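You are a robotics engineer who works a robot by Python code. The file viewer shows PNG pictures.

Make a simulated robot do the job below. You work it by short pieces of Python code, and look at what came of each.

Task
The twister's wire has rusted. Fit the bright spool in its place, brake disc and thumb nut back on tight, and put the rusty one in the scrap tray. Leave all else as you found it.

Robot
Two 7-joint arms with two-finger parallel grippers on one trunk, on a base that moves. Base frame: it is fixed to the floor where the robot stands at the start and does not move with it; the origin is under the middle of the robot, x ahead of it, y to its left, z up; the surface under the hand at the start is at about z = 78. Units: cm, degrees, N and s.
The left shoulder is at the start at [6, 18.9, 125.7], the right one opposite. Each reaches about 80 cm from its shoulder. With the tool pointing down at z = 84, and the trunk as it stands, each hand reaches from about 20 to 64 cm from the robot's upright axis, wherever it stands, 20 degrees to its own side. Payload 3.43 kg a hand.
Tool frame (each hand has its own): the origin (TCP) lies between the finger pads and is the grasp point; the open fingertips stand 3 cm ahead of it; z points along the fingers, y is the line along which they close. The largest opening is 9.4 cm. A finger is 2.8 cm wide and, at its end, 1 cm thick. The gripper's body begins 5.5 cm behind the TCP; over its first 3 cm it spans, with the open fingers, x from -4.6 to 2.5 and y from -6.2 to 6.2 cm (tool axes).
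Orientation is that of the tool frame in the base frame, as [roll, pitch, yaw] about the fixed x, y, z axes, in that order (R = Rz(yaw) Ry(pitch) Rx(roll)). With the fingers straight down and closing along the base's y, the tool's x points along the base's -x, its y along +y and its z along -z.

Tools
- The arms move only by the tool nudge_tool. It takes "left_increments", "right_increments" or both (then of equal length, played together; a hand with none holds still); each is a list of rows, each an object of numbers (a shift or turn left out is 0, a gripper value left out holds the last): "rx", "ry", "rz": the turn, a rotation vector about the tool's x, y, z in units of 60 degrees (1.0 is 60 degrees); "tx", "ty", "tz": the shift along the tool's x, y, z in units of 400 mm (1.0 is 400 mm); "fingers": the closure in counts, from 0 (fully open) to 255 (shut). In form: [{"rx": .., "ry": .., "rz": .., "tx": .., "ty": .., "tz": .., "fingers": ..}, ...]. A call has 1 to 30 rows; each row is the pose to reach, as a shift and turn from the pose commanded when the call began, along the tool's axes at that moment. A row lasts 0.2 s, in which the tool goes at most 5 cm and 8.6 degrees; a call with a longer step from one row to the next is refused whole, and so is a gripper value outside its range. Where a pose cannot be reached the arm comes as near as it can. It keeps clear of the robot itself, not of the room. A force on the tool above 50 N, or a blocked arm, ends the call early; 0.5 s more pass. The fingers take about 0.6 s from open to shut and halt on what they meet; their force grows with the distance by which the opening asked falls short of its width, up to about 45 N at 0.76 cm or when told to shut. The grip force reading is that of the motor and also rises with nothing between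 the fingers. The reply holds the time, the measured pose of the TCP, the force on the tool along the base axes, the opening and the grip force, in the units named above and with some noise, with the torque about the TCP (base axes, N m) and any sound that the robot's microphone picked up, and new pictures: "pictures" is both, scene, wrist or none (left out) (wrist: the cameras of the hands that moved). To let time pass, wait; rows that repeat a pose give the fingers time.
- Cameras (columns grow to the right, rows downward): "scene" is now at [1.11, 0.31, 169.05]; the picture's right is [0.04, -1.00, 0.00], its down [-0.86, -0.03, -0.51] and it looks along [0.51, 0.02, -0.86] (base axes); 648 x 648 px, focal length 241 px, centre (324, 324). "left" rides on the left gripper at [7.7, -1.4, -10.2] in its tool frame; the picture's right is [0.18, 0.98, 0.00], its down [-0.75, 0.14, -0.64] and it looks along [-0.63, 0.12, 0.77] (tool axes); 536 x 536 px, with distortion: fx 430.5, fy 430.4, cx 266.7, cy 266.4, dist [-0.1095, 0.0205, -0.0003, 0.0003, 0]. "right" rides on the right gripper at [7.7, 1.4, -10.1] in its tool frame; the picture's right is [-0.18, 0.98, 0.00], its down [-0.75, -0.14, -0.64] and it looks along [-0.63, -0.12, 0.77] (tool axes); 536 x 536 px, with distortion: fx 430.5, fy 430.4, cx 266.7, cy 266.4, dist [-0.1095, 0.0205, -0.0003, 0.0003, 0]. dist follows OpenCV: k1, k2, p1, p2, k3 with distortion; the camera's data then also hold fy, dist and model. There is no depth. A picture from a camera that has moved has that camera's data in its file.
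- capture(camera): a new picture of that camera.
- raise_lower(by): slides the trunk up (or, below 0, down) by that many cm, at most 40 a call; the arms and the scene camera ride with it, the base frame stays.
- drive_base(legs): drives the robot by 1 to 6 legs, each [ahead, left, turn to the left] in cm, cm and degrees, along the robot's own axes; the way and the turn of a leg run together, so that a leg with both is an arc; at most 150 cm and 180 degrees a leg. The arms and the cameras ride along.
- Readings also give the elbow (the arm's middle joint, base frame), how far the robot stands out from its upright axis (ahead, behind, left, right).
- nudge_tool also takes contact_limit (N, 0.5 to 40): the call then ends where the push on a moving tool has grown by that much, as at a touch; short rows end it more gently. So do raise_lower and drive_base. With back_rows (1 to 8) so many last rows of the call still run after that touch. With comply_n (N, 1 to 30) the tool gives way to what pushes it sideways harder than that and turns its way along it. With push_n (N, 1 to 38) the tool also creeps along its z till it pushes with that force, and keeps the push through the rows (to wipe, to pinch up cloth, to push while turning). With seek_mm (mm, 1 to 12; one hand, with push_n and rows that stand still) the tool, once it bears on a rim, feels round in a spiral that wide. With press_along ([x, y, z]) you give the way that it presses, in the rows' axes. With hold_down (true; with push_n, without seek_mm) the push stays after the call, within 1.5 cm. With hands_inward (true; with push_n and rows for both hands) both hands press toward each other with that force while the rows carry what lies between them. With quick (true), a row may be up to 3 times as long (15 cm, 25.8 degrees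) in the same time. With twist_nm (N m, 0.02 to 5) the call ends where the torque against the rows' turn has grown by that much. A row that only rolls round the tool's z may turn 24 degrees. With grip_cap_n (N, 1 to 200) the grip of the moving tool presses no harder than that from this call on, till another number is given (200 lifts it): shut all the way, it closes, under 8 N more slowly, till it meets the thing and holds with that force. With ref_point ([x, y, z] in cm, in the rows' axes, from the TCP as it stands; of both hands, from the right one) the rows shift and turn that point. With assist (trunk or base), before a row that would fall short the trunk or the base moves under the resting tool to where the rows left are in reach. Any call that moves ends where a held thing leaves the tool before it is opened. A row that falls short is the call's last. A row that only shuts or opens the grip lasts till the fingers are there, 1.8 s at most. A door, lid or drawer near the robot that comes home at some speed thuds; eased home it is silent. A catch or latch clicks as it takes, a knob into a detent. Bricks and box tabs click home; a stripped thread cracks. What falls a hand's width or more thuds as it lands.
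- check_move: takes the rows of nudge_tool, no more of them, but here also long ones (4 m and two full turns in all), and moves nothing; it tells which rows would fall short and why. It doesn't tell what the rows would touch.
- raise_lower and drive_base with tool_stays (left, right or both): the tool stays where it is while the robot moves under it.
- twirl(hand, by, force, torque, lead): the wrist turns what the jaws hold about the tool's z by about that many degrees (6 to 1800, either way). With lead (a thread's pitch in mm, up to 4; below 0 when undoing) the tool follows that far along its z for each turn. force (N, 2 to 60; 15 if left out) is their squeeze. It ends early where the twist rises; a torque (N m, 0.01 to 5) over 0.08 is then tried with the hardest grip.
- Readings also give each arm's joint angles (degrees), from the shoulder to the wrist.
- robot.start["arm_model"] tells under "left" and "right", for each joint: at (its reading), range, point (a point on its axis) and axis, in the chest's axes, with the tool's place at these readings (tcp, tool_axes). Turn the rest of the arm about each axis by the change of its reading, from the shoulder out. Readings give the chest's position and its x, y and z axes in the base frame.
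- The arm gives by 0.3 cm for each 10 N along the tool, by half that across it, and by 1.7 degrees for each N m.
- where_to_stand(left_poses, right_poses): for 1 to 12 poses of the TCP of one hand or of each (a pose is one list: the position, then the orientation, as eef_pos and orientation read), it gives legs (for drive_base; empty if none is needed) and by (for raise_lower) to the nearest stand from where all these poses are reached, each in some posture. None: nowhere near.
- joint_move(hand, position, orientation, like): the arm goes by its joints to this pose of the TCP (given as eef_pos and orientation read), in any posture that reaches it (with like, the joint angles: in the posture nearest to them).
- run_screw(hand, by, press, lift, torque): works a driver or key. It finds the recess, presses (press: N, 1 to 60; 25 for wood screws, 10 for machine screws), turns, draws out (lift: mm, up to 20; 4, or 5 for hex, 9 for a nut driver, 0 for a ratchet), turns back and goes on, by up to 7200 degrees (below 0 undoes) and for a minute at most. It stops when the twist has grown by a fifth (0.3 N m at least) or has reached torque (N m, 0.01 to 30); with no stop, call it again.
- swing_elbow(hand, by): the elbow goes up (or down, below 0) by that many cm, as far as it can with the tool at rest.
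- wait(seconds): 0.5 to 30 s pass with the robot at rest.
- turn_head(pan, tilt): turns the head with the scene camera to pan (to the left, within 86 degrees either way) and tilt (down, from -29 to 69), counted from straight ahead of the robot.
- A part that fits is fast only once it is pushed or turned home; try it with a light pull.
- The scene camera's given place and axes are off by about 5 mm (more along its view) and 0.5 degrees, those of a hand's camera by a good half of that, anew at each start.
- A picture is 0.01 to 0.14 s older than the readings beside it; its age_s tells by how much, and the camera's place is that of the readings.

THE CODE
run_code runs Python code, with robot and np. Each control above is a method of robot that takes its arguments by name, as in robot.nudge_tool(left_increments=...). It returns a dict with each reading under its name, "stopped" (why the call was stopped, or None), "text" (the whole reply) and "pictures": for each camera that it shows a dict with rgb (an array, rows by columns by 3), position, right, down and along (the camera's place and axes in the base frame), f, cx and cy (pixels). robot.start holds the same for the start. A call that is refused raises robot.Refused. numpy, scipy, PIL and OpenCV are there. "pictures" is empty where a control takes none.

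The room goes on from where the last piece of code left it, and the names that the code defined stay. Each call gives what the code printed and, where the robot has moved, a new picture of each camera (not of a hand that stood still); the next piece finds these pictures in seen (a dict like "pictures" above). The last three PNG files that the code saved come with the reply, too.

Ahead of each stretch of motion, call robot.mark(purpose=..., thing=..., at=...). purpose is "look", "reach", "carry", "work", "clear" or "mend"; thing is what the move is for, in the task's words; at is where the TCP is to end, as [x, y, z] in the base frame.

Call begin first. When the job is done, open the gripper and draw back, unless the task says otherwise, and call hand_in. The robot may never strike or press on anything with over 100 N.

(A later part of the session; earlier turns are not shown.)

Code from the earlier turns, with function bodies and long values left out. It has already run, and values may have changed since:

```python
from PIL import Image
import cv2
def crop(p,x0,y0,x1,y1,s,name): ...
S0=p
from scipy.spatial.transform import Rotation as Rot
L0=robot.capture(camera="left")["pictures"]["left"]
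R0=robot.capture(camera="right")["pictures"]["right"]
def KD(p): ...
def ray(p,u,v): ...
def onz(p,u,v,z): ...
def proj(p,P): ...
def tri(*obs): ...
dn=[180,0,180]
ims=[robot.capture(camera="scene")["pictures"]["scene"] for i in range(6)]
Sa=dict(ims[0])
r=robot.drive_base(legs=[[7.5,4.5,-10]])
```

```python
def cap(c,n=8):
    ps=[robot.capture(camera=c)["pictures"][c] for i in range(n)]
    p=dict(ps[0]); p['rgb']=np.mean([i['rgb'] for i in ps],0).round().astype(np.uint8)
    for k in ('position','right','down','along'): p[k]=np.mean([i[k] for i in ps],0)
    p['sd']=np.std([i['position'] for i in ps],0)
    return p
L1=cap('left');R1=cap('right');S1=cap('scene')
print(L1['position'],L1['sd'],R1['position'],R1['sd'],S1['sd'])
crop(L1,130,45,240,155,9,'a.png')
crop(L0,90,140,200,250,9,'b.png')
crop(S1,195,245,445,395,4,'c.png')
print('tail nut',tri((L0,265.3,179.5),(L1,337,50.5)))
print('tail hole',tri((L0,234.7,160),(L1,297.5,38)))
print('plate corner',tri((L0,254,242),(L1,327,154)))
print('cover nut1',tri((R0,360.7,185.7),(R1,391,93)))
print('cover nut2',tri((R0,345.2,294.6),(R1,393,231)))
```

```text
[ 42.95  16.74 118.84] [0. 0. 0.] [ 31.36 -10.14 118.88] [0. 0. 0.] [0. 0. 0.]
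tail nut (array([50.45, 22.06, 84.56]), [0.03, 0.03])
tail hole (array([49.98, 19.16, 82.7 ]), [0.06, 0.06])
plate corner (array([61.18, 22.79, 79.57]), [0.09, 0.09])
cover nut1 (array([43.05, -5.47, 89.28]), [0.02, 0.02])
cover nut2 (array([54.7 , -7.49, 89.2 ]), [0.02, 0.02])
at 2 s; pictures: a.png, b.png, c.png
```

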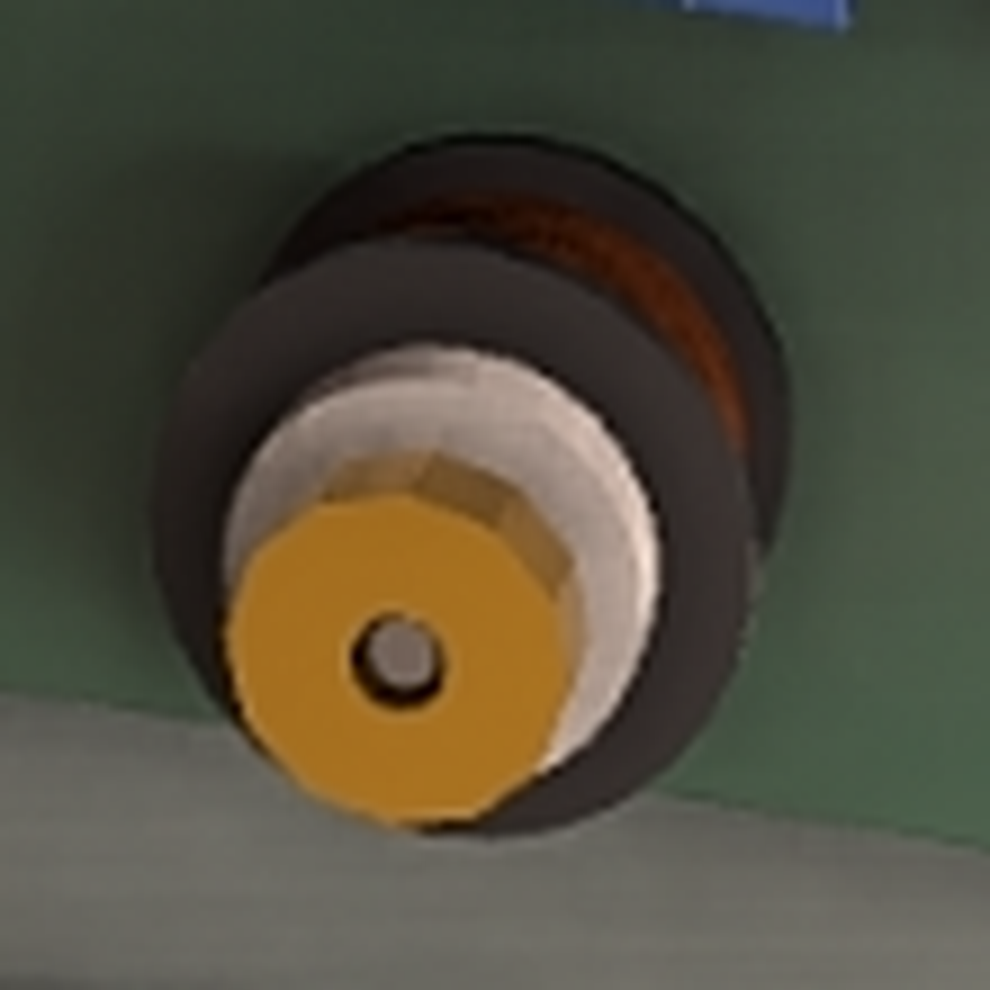

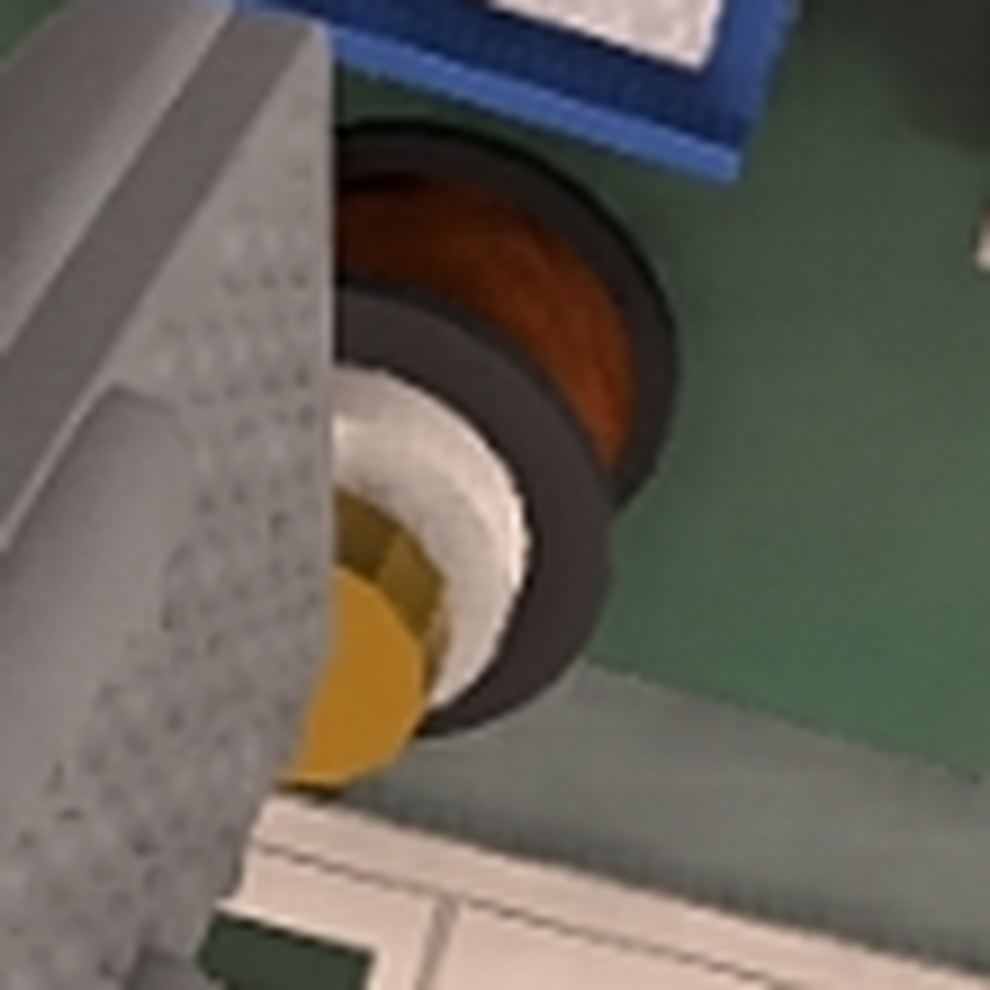

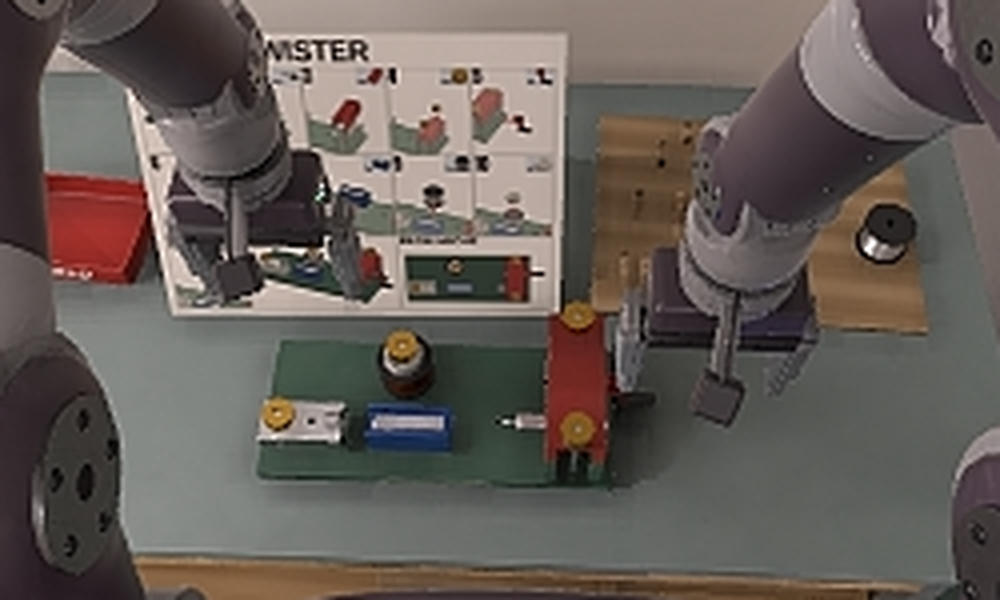

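```python
from scipy.optimize import least_squares
def cp(pts,x0,y0,s): return [(x0+a/s-.5,y0+b/s-.5) for a,b in pts]
A=lambda pts:[(L1,)+q for q in cp(pts,130,45,9)]
B=lambda pts:[(L0,)+q for q in cp(pts,90,140,9)]
nut=A([(415,491),(497,527),(556,600),(566,690),(535,772),(385,826),(300,790),(228,625),(258,548),(325,500)])+B([(378,585),(418,645),(428,700),(405,750),(355,785),(300,785)])
nutb=A([(437,451),(520,483),(574,557),(348,460)])+B([(400,522),(443,580)])
tf=A([(153,520),(200,350),(300,262),(420,236),(560,275),(680,365),(745,480),(757,570),(735,690),(650,795),(510,838)])+B([(340,290),(450,315),(540,385),(595,470),(612,560),(590,650),(520,715),(430,738)])
bf=A([(500,133),(650,180),(750,280),(792,420),(350,185)])+B([(400,120),(530,150),(630,230),(680,360)])
db=A([(430,345),(550,385),(630,470),(320,378)])+B([(350,366),(440,395),(510,470)])
dt=A([(430,378),(300,408),(225,550),(600,720),(550,768)])+B([(440,708),(490,660)])
def rad(o,c,z): return np.linalg.norm(onz(*o,z)[:2]-c)
def f(x):
    c=x[:2];zn,rn,znb,zt,rs,zb,rd,zd=x[2:]
    return [rad(o,c,zn)-rn for o in nut]+[rad(o,c,znb)-rn for o in nutb]+[rad(o,c,zt)-rs for o in tf]+[rad(o,c,zb)-rs for o in bf]+[rad(o,c,zt)-rd for o in db]+[rad(o,c,zd)-rd for o in dt]
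s=least_squares(f,[56,9.3,86,1.4,85,84,2.5,79,1.8,84.6])
print(dict(zip('x y zn rn znb zt rs zb rd zd'.split(),s.x.round(2))),np.abs(s.fun).max())
for o in nut[:10]:
    d=onz(*o,s.x[2])[:2]-s.x[:2]; print(round(np.degrees(np.arctan2(d[1],d[0]))%30,1),end=' ')
print('hole',[rad(o,s.x[:2],s.x[2]) for o in A([(351,660),(446,660),(398,612),(398,708),(367,650),(437,650)])])
print('scene check',onz(S1,195+402/4-.5,245+345/4-.5,s.x[2]))
for z in (82,83,84): print('bright',onz(S1,195+889/4-.5,245+223/4-.5,z),onz(S0,350+668/8-.5,255+360/8-.5,z))
crop(R1,105,290,175,365,12,'a.png')
crop(L1,100,170,420,350,3,'b.png')
```

```text
{'x': np.float64(55.11), 'y': np.float64(9.71), 'zn': np.float64(86.45), 'rn': np.float64(1.48), 'znb': np.float64(85.32), 'zt': np.float64(83.66), 'rs': np.float64(2.79), 'zb': np.float64(79.82), 'rd': np.float64(1.88), 'zd': np.float64(84.63)} 0.10444558705180063
18.2 20.5 21.1 20.1 17.8 19.2 19.0 16.4 16.8 17.9 hole [np.float64(0.40406803318428575), np.float64(0.4184513191001277), np.float64(0.45015266422514594), np.float64(0.4065829782074309), np.float64(0.2789775324386047), np.float64(0.3669387247383328)]
scene check [55.6   8.91 86.45]
bright [ 66.17 -45.5   82.  ] [ 66.56 -45.71  82.  ]
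bright [ 65.52 -44.93  83.  ] [ 65.81 -45.18  83.  ]
bright [ 64.86 -44.36  84.  ] [ 65.06 -44.65  84.  ]
at 2 s; pictures: a.png, b.png
```

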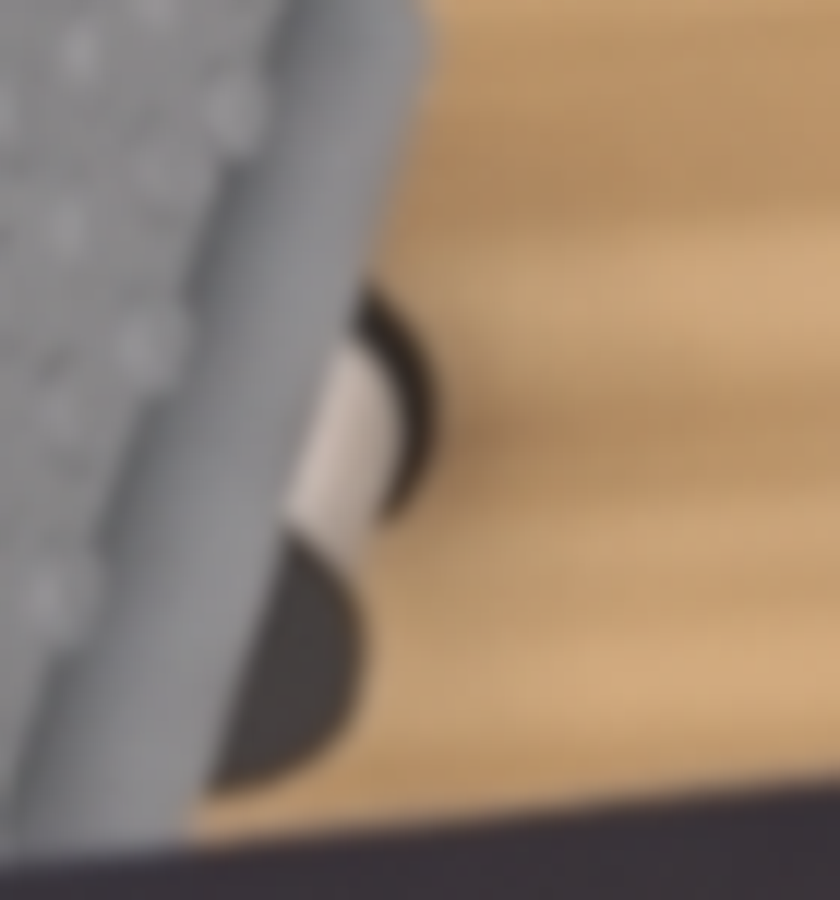

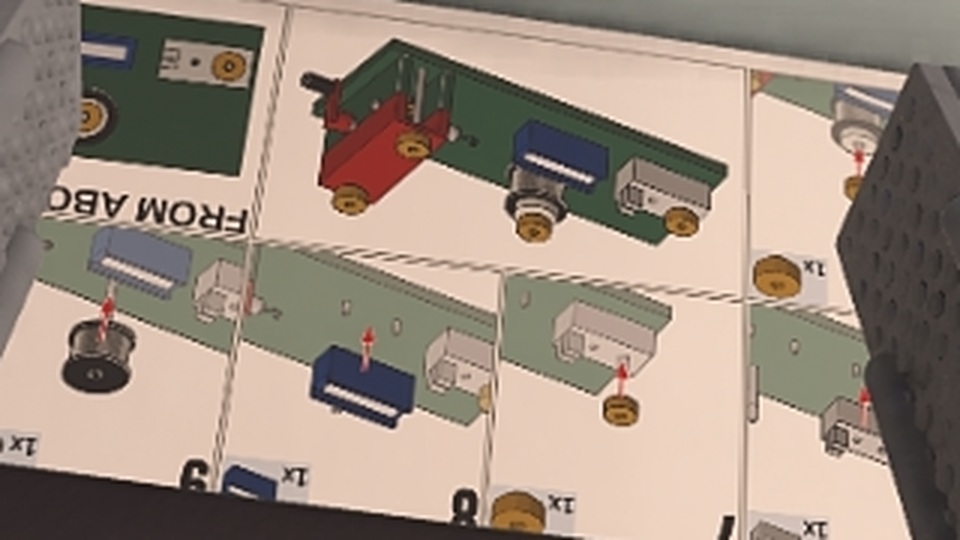

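```python
from scipy.spatial.transform import Slerp
from scipy.ndimage import gaussian_filter1d
RD=np.diag([-1.,1,-1])
def Rof(h,lean=0): return Rot.from_euler('z',h,degrees=True).as_matrix()@Rot.from_euler('y',-lean,degrees=True).as_matrix()@RD
def meas(r,h): return np.array(r[h+'_eef_pos'],float),Rot.from_euler('xyz',r[h+'_orientation'],degrees=True).as_matrix()
CMD={}
def sync(r,*hs):
    for h in hs: CMD[h]=meas(r,h)
def cnt(w): return float(np.clip(255*(1-w/9.4),0,255))
def dense(h,wps,rnd=2.0):
    P=[CMD[h][0]]+[np.array(w[0],float) for w in wps]; Rs=[CMD[h][1]]+[w[1] for w in wps]
    X=[]
    R0_=Rot.from_matrix(Rs[0])
    V=[np.r_[p,np.degrees((R0_.inv()*Rot.from_matrix(R)).as_rotvec())*0.55] for p,R in zip(P,Rs)]
    for a,b in zip(V[:-1],V[1:]):
        n=max(2,int(max(np.linalg.norm((b-a)[:3]),np.linalg.norm((b-a)[3:]))/0.05))
        X+=list(a+(b-a)*np.linspace(0,1,n,endpoint=False)[:,None])
    X=np.array(X+[V[-1]])
    if len(wps)>1 and rnd>0:
        k=min(len(X)-1,int(4*rnd/0.05)+1)
        Y=np.vstack([2*X[0]-X[k:0:-1],X,2*X[-1]-X[-2:-k-2:-1]])
        X=gaussian_filter1d(Y,rnd/0.05,axis=0,mode='nearest')[k:-k]
        X[0]=V[0];X[-1]=V[-1]
    d=np.diff(X,axis=0); s=np.r_[0,np.cumsum(np.maximum(np.linalg.norm(d[:,:3],axis=1),np.linalg.norm(d[:,3:],axis=1))+1e-9)]
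    return X,s
def prof(n):
    k=min(3,n/2); t=np.arange(n)+.5
    v=np.minimum(1,np.minimum(t,n-t)/k); return np.cumsum(v)/v.sum()
def plan(step=4.0,rnd=2.0,n=None,**hands):
    D={h:dense(h,v['wps'],rnd) for h,v in hands.items()}
    Lm=max(s[-1] for X,s in D.values())
    if n is None:
        n=2
        while np.diff(np.r_[0,prof(n)]).max()*Lm>step: n+=1
    out={}
    for h,(X,s) in D.items():
        p0,R0_=CMD[h]; rows=[]
        for i,u in enumerate(prof(n)):
            x=np.array([np.interp(u*s[-1],s,X[:,j]) for j in range(6)])
            t=R0_.T@(x[:3]-p0)/40; w=x[3:]/0.55/60
            row=dict(zip(('tx','ty','tz','rx','ry','rz'),map(float,np.r_[t,w])))
            if hands[h].get('w') is not None and i>=hands[h].get('wi',0): row['fingers']=cnt(hands[h]['w'])
            rows.append(row)
        out[h+'_increments']=rows
    return out
def show(r,*hs):
    print('t',r['time'],'stopped:',r['stopped'])
    for h in hs: print(' ',h,r[h+'_eef_pos'],r[h+'_orientation'],'F',r[h+'_force'],'T',r[h+'_torque'],'w',r[h+'_gripper_width'],'g',r[h+'_grip_force'],r[h+'_joint angles'])
    known=('time','left_','right_','trunk','robot x','stands','chest','head')
    for l in r['text'].split('\n'):
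        if not l.startswith(known): print('  >',l)
def go(step=4.0,rnd=2.0,n=None,opts={},**hands):
    rows=plan(step,rnd,n,**hands)
    r=robot.nudge_tool(**rows,**opts)
    for h,v in hands.items():
        if r['stopped'] or 'push_n' in opts: sync(r,h)
        else: CMD[h]=(np.array(v['wps'][-1][0],float),v['wps'][-1][1])
    show(r,*hands); return r
def chk(step=4.0,rnd=2.0,n=None,**hands):
    rows=plan(step,rnd,n,**hands); t=robot.check_move(**rows)['text']; print(len(list(rows.values())[0]),'rows:',t); return t
robot.mark(purpose="reach",thing="thumb nut",at=[52.5,9.5,95])
r=robot.raise_lower(by=-9); show(r,'left','right'); sync(r,'left','right')
L2=cap('left',1);R2=cap('right',1);S2=cap('scene',1)
mv=dict(left=dict(wps=[([45,32,99],Rof(-58,20))]),right=dict(wps=[([45,-4,99],Rof(-4)),([52.5,9.5,95],Rof(3.7))],w=5.0))
chk(**mv)
```

```text
t 3.4 stopped: None
  left [50.75, 16.7, 99.89] [-179.9, 0.0, 170.0] F [0.4, 0.6, 0.1] T [0.01, 0.01, 0.02] w 9.4 g 0.2 [2.2, 17.0, 22.1, 111.0, 0.0, 30.0, -2.2]
  right [38.51, -12.85, 99.8] [-180.0, 0.0, 170.0] F [0.5, 0.3, 0.7] T [0.0, 0.02, -0.01] w 9.4 g 0.0 [-16.1, 14.2, 16.2, 127.7, 0.0, 21.9, 16.1]
11 rows: every row is in reach
at 3 s; pictures: scene, right, left
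```

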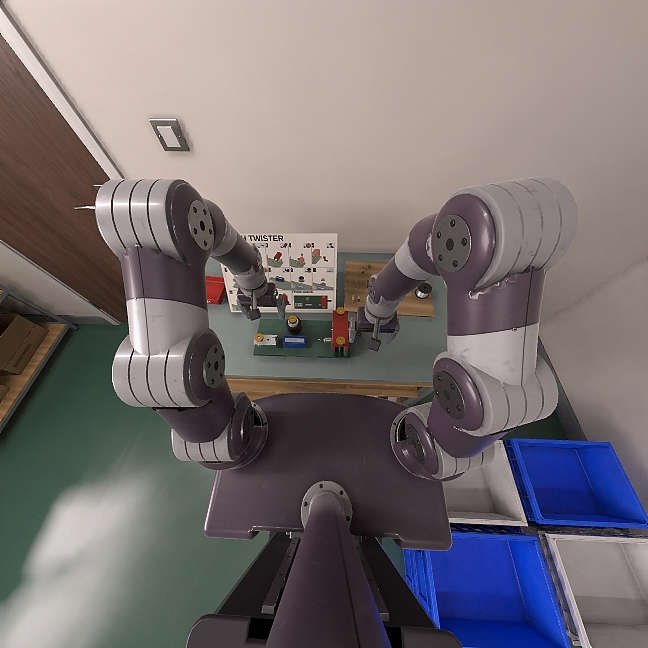

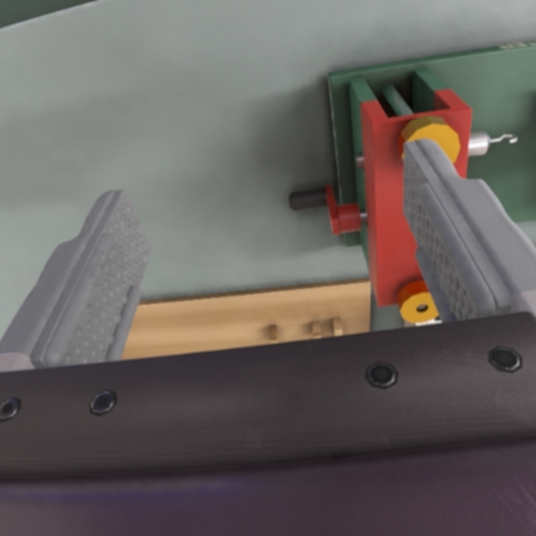

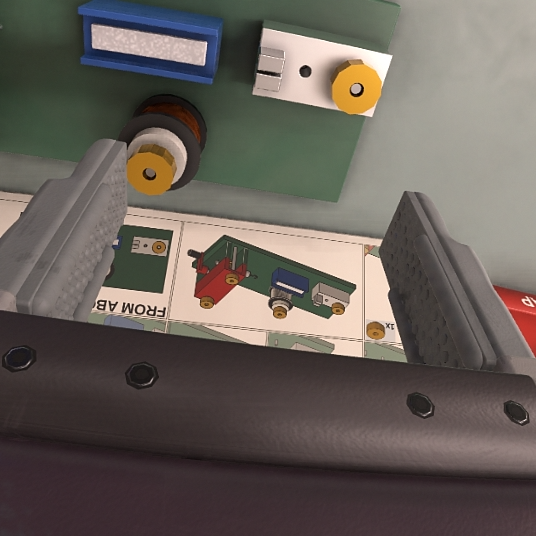

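```python
r=go(**mv)
L3=cap('left',1);R3=cap('right',1)
POST=np.array([55.11,9.71])
def circ(c,z,rr,n=72):
    a=np.linspace(0,2*np.pi,n+1); return np.c_[c[0]+rr*np.cos(a),c[1]+rr*np.sin(a),np.full(n+1,z)]
def view(p,P,half,name,curves=(),s=None):
    u,v=proj(p,P)[0]; x0,y0=int(u-half),int(v-half); s=s or max(1,1000//(2*half))
    im=np.array(Image.fromarray(p['rgb']).crop((x0,y0,x0+2*half,y0+2*half)).resize((2*half*s,)*2,Image.LANCZOS))
    for C in curves:
        for q in (proj(p,C)-[x0,y0]+.5)*s: cv2.circle(im,(int(q[0]),int(q[1])),1,(0,255,255),-1)
    Image.fromarray(im).save(name); print(name,'x0,y0,s',x0,y0,s); return x0,y0,s
cs=[circ(POST,86.45,1.48),circ(POST,83.66,2.79)]
view(R3,[*POST,85],100,'a.png',cs); view(L3,[*POST,84],62,'b.png',cs); view(L2,[*POST,84],70,'c.png',cs)
```

```text
t 6.7 stopped: None
  left [44.94, 31.86, 99.16] [-179.9, 19.9, 122.1] F [-0.9, 0.5, 0.8] T [0.06, 0.0, 0.04] w 9.4 g 0.1 [44.2, 0.7, 45.2, 107.9, 38.6, 33.1, -126.0]
  right [52.73, 9.45, 94.96] [-180.0, 0.1, -176.3] F [-0.2, -0.1, -0.3] T [-0.01, -0.02, -0.01] w 5.03 g 0.1 [-41.0, 51.4, 5.5, 78.6, -0.1, 44.3, 27.4]
  > left joints allow a turn about the tool's z of: [50.0, -310.0]
  > right joints allow a turn about the tool's z of: [140.0, -200.0]
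a.png x0,y0,s 177 65 5
b.png x0,y0,s 136 184 8
c.png x0,y0,s 88 85 7
at 7 s; pictures: scene, right, left, a.png, b.png, c.png
```

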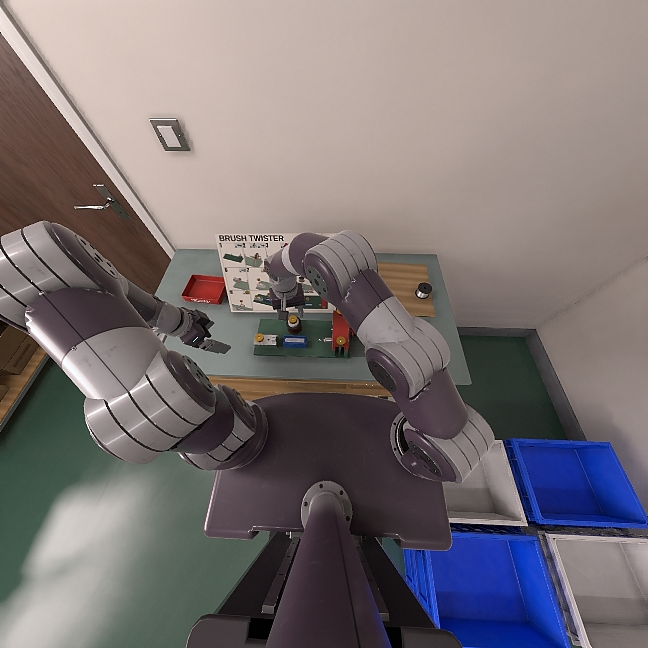

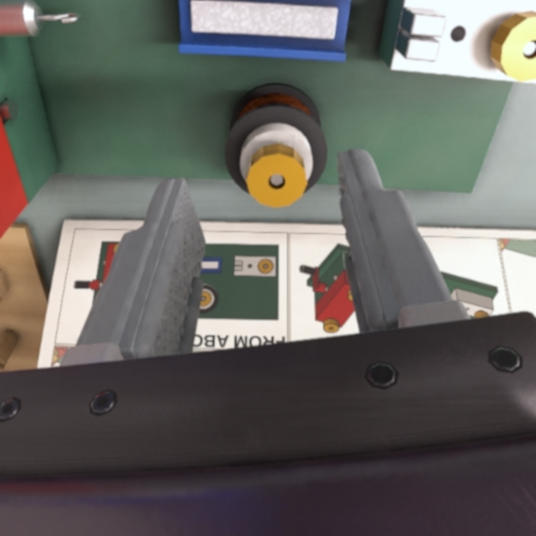

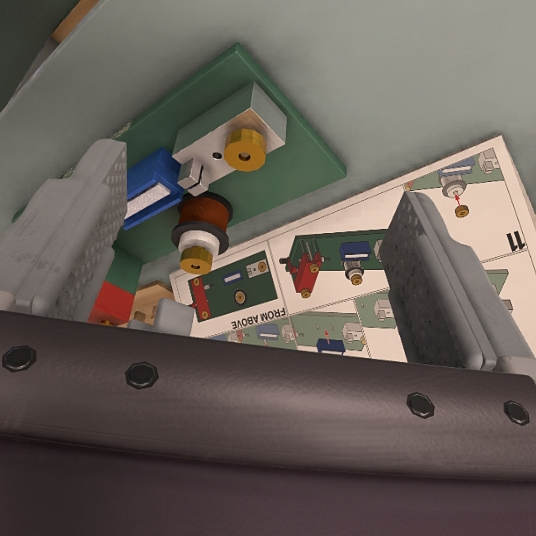

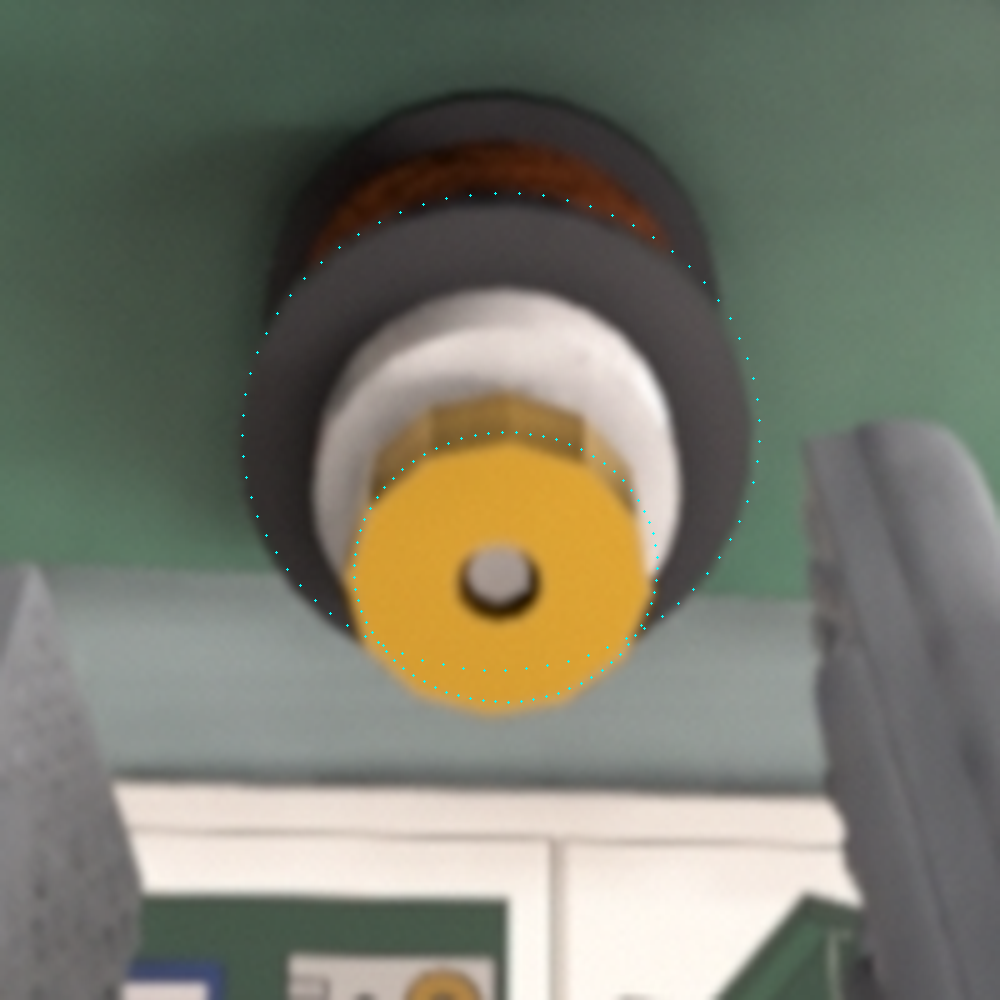

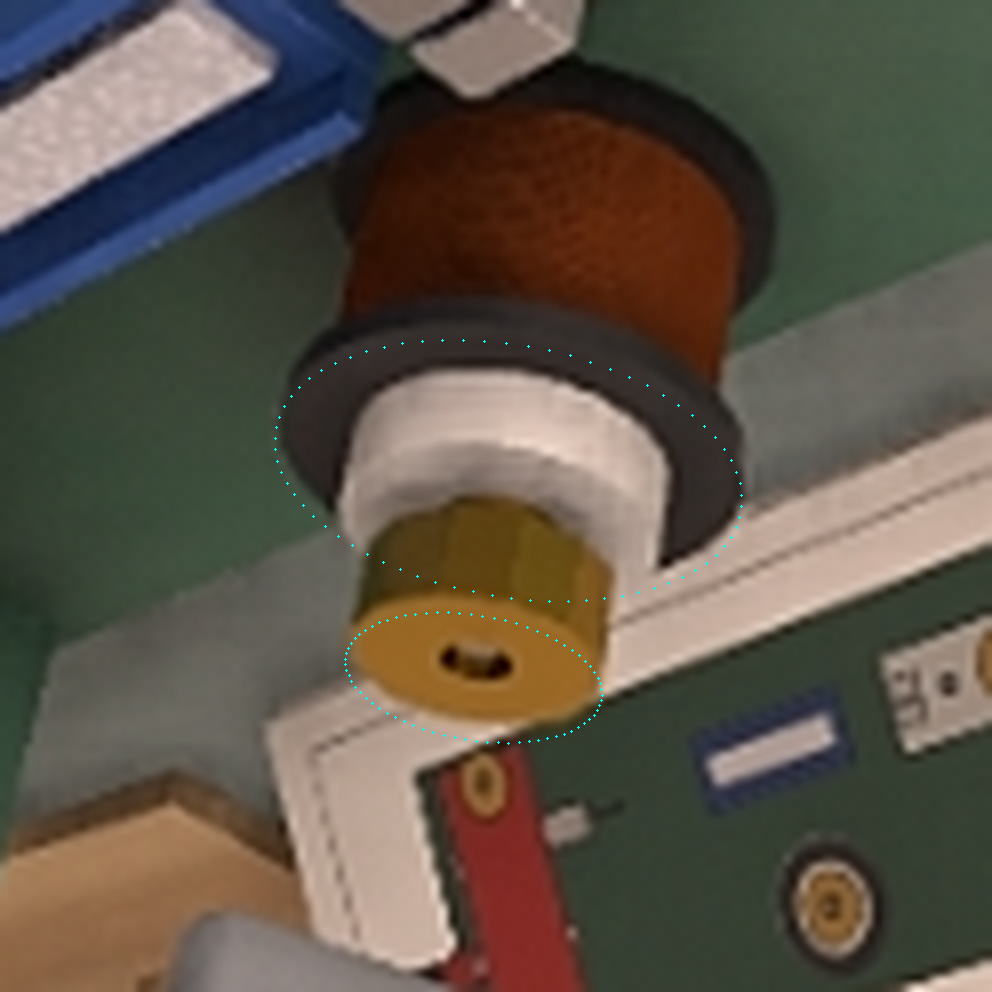

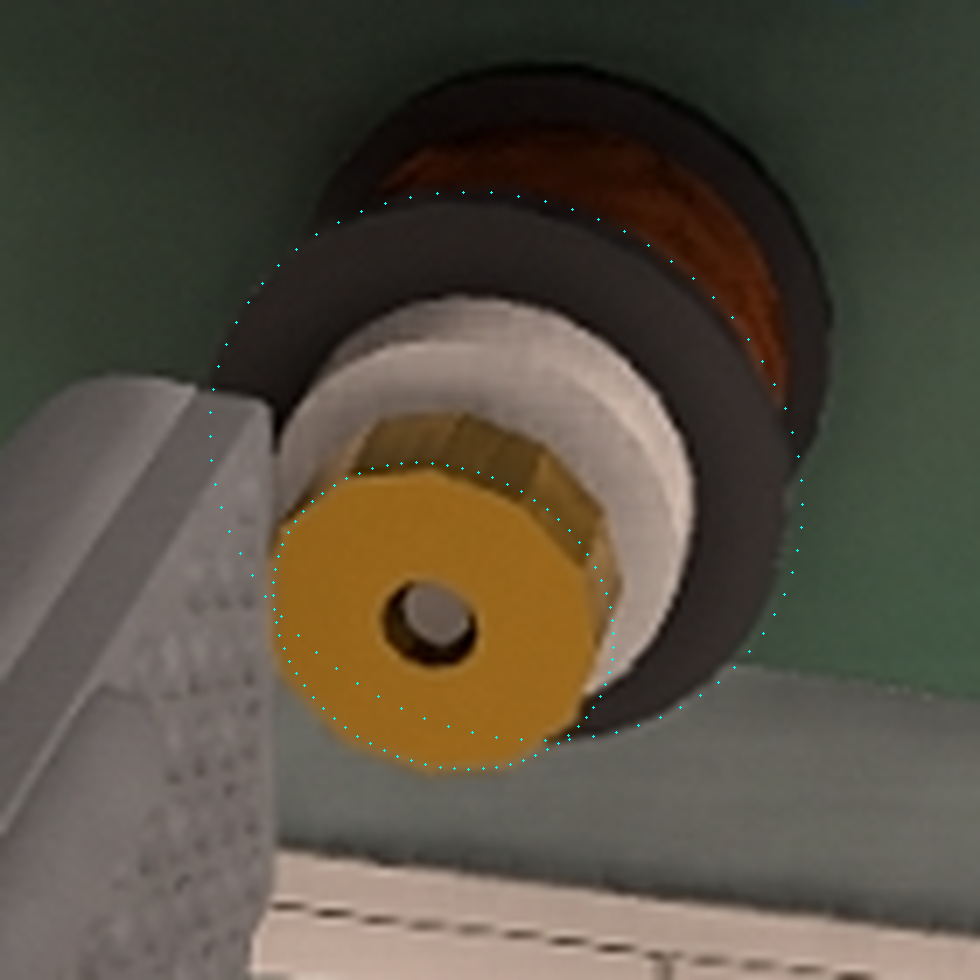

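```python
O=lambda p,a,b,x0,y0,s:(p,x0+a/s-.5,y0+b/s-.5)
o1=O(L1,398,660,130,45,9);o2=O(L2,430,623,88,85,7);o3=O(L3,476,661,136,184,8);o4=O(R3,499,581,177,65,5)
print(tri(o1,o2,o3,o4),tri(o3,o4),tri(o2,o4))
X=tri(o3,o4)[0]
def zon(o,c,rr):
    oo,d=ray(*o); a=d[:2]@d[:2]; b=2*d[:2]@(oo[:2]-c); cc=(oo[:2]-c)@(oo[:2]-c)-rr*rr
    t=(-b-np.sqrt(b*b-4*a*cc))/2/a; return oo+t*d
for nm,uv,rr in [('nut top',(483,597),1.47),('nut bot',(493,497),1.47),('disc top',(500,446),1.85),('disc bot',(508,368),1.85),('fl top',(512,330),2.75),('fl bot',(515,300),2.75),('wire bot',(545,107),2.3),('bottom',(552,55),2.75)]:
    print(nm,zon(O(L3,*uv,136,184,8),X[:2],rr))
a=Image.fromarray(R2['rgb']);b=Image.fromarray(R3['rgb'])
W=Image.new('RGB',(1200,1200))
W.paste(a.crop((70,170,170,270)).resize((600,600),Image.LANCZOS),(0,0));W.paste(a.crop((380,125,480,225)).resize((600,600),Image.LANCZOS),(600,0))
W.paste(b.crop((130,165,230,265)).resize((600,600),Image.LANCZOS),(0,600));W.paste(b.crop((315,135,415,235)).resize((600,600),Image.LANCZOS),(600,600));W.save('a.png')
pR,RR=meas(r,'right'); print(RR.T@(R3['position']-pR),RR.T@R3['right'],RR.T@R3['down'],RR.T@R3['along'])
TC=dict(R3);TC['position']=RR.T@(R3['position']-pR)
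for k in('right','down','along'):TC[k]=RR.T@R3[k]
print(proj(TC,[[0,4.7,3],[0,-4.7,3],[0,2.5,3],[0,-2.5,3]]))
```

```text
(array([55.23,  9.6 , 86.18]), [0.07, 0.09, 0.09, 0.1]) (array([55.24,  9.61, 86.17]), [0.09, 0.09]) (array([55.04,  9.65, 86.67]), [0.03, 0.03])
nut top [54.42 10.83 86.11]
nut bot [54.35 10.78 84.77]
disc top [54.15 11.1  84.32]
disc bot [54.09 11.06 83.24]
fl top [53.63 11.84 83.33]
fl bot [53.61 11.82 82.91]
wire bot [53.78 11.39 79.72]
bottom [53.54 11.77 79.28]
[  7.73   1.49 -10.26] [-0.19  0.98  0.  ] [-0.75 -0.14 -0.64] [-0.63 -0.12  0.77]
[[399.82 175.06]
 [141.66 216.97]
 [336.63 184.8 ]
 [198.43 207.27]]
at 7 s; pictures: a.png
```

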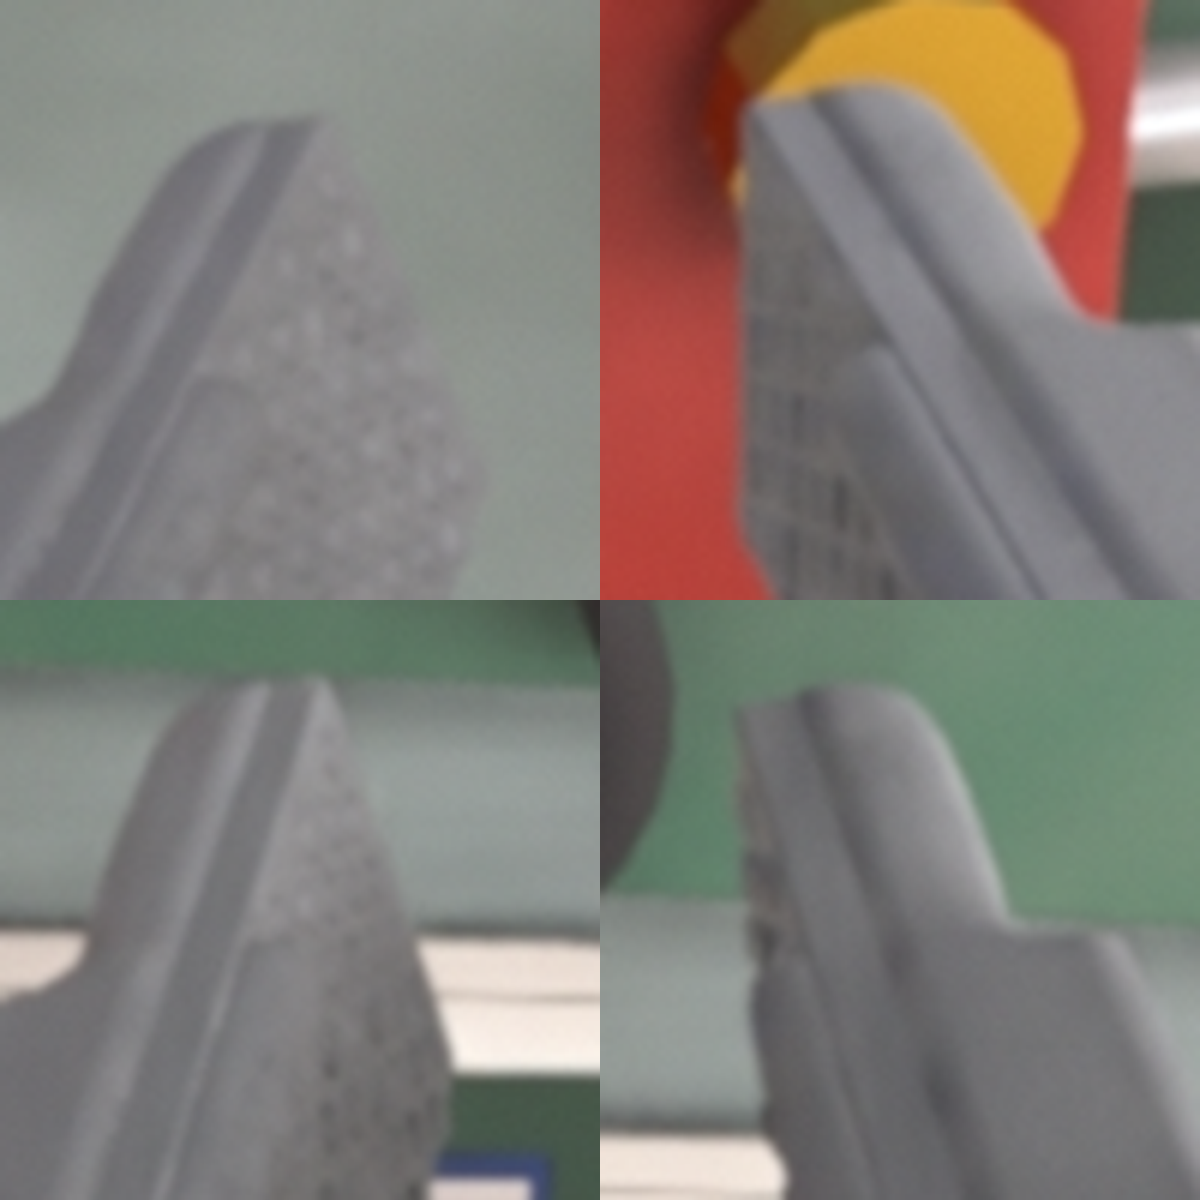

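```python
TC['position']=np.array([7.7,1.42,-10.15])
tips=[(123.7,188.7),(150.7,248.7),(404.2,141.7),(403.2,212.8),(183.7,177.8),(205.3,242.8),(337.5,152.8)]
for uv in tips: print(onz(TC,*uv,3.0))
pL,RL=meas(r,'left')
TL=dict(L3);TL['position']=np.array([7.7,-1.42,-10.15])
for k in('right','down','along'):TL[k]=RL.T@L3[k]
a=Image.fromarray(L3['rgb'])
W=Image.new('RGB',(1200,600))
W.paste(a.crop((70,125,170,225)).resize((600,600),Image.LANCZOS),(0,0));W.paste(a.crop((360,175,460,275)).resize((600,600),Image.LANCZOS),(600,0));W.save('a.png')
print(R3['position']-RR@TC['position'],CMD['right'][0])
print(L3['position']-RL@TL['position'],CMD['left'][0])
S3=cap('scene',1); crop(S3,165,255,245,325,12,'b.png')
```

```text
[ 1.29 -4.92  3.  ]
[-1.43 -4.91  3.  ]
[1.25 4.74 3.  ]
[-1.55  4.73  3.  ]
[ 1.28 -2.7   3.  ]
[-1.55 -2.73  3.  ]
[1.23 2.55 3.  ]
[52.69  9.52 95.07] [52.5  9.5 95. ]
[44.95 32.01 98.95] [45. 32. 99.]
at 7 s; pictures: a.png, b.png
```

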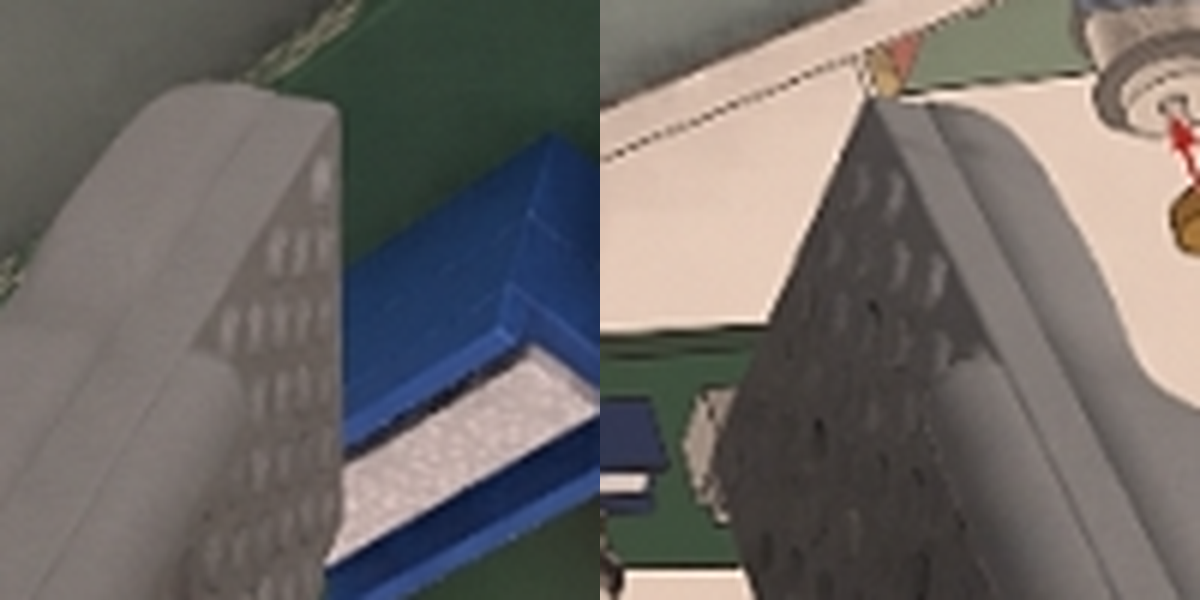

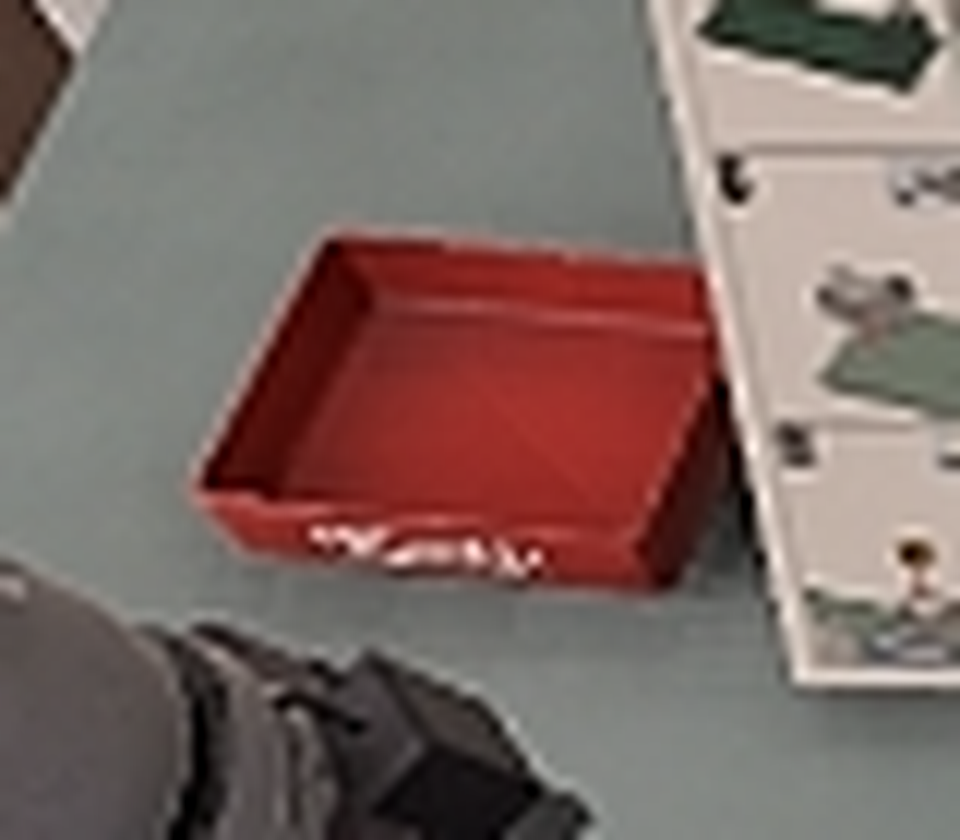

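```python
lt=np.array([onz(TL,*uv,3.0) for uv in [(126.2,142),(126.7,212),(404.5,191.2),(378.7,251.7)]]);print(lt,lt.mean(0))
ERR={'right':np.array([-0.13,-0.085,0]),'left':lt.mean(0)*[1,1,0]}
NOM={'right':TC,'left':TL}
def axes(p): return np.stack([p['right'],p['down'],p['along']],1)
def toolof(p,h):
    R=axes(p)@np.linalg.inv(axes(NOM[h])); return p['position']-R@NOM[h]['position'],R
def fix(p,h,pose=None):
    t,R=pose if pose is not None else toolof(p,h)
    c=NOM[h]['position']; e=ERR[h]
    a=np.array([0,0,3.])+e-c; b=a-0.5*e
    w=np.cross(a,b)/np.linalg.norm(a)/np.linalg.norm(b)
    M=R@Rot.from_rotvec(w).as_matrix()@axes(NOM[h])
    q=dict(p); q['position']=t+R@(c-0.5*e); q['right'],q['down'],q['along']=M.T; return q
F=lambda o,h:(fix(o[0],h),)+o[1:]
X,e=tri(F(o1,'left'),F(o2,'left'),F(o3,'left'),F(o4,'right'));print(X,e,tri(F(o3,'left'),F(o4,'right')))
print(onz(*F(o4,'right'),X[2]))
CMD['right']=(np.array([52.68,9.49,95.01]),CMD['right'][1])
POST=(X[:2]+onz(*F(o4,'right'),X[2])[:2])/2; ZN=X[2]; print(POST,ZN)
assert np.linalg.norm(POST-[55.15,9.65])<0.25 and abs(ZN-86.2)<0.25
robot.mark(purpose="reach",thing="thumb nut",at=[*POST,ZN+1.75])
r=go(step=2.5,rnd=0.8,right=dict(wps=[([*POST,91.5],Rof(3.7)),([*POST,ZN+1.75],Rof(3.7))],w=4.2))
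L4=fix(cap('left',1),'left');R4=fix(cap('right',1),'right')
cs=[circ(POST,ZN,1.48),circ(POST,ZN-2.85,2.75)]
view(R4,[*POST,85],100,'a.png',cs); view(L4,[*POST,85],62,'b.png',cs)
print(toolof(cap('right',1),'right')[0])
```

```text
[[ 1.24 -4.87  3.  ]
 [-1.51 -4.88  3.  ]
 [ 1.18  4.74  3.  ]
 [-1.57  4.77  3.  ]] [-0.17 -0.06  3.  ]
[55.19  9.68 85.91] [0.14, 0.11, 0.05, 0.12] (array([55.28,  9.69, 85.89]), [0.05, 0.05])
[55.32  9.7  85.91]
[55.26  9.69] 85.90985215934502
Traceback (most recent call last):
  File "code13", line 20, in <module>
    assert np.linalg.norm(POST-[55.15,9.65])<0.25 and abs(ZN-86.2)<0.25
           ^^^^^^^^^^^^^^^^^^^^^^^^^^^^^^^^^^^^^^^^^^^^^^^^^^^^^^^^^^^^
AssertionError
at 7 s; pictures: none, as the robot has not moved
```

```python
POST=np.array([55.22,9.69]);ZN=86.0
robot.mark(purpose="reach",thing="thumb nut",at=[*POST,87.85])
r=go(step=2.5,rnd=0.8,right=dict(wps=[([*POST,91.5],Rof(3.7)),([*POST,87.85],Rof(3.7))],w=4.2))
L4=fix(cap('left',1),'left');R4=fix(cap('right',1),'right')
def tipsC(h,w,pose=None):
    p,R=pose or CMD[h]; return np.array([p+R@[x,s*(w/2+.11),3] for s in(-1,1) for x in np.linspace(-1.38,1.38,12)]+[p+R@[x,s*(w/2+1.11),3] for s in(-1,1) for x in np.linspace(-1.38,1.38,12)])
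cs=[circ(POST,ZN,1.48),circ(POST,ZN-2.85,2.75),tipsC('right',4.2)]
view(R4,[*POST,85],100,'a.png',cs); view(L4,[*POST,85],62,'b.png',cs)
print(toolof(cap('right',1),'right')[0])
```

```text
t 8.3 stopped: None
  right [55.16, 9.62, 87.8] [-180.0, 0.0, -176.3] F [0.5, -0.2, 0.8] T [0.01, 0.02, 0.01] w 4.25 g 0.1 [-39.8, 64.1, 5.5, 68.0, -0.2, 42.4, 26.3]
  > right joints allow a turn about the tool's z of: [140.0, -190.0]
a.png x0,y0,s 167 106 5
b.png x0,y0,s 134 196 8
[55.07  9.69 87.81]
at 8 s; pictures: scene, right, a.png, b.png
```

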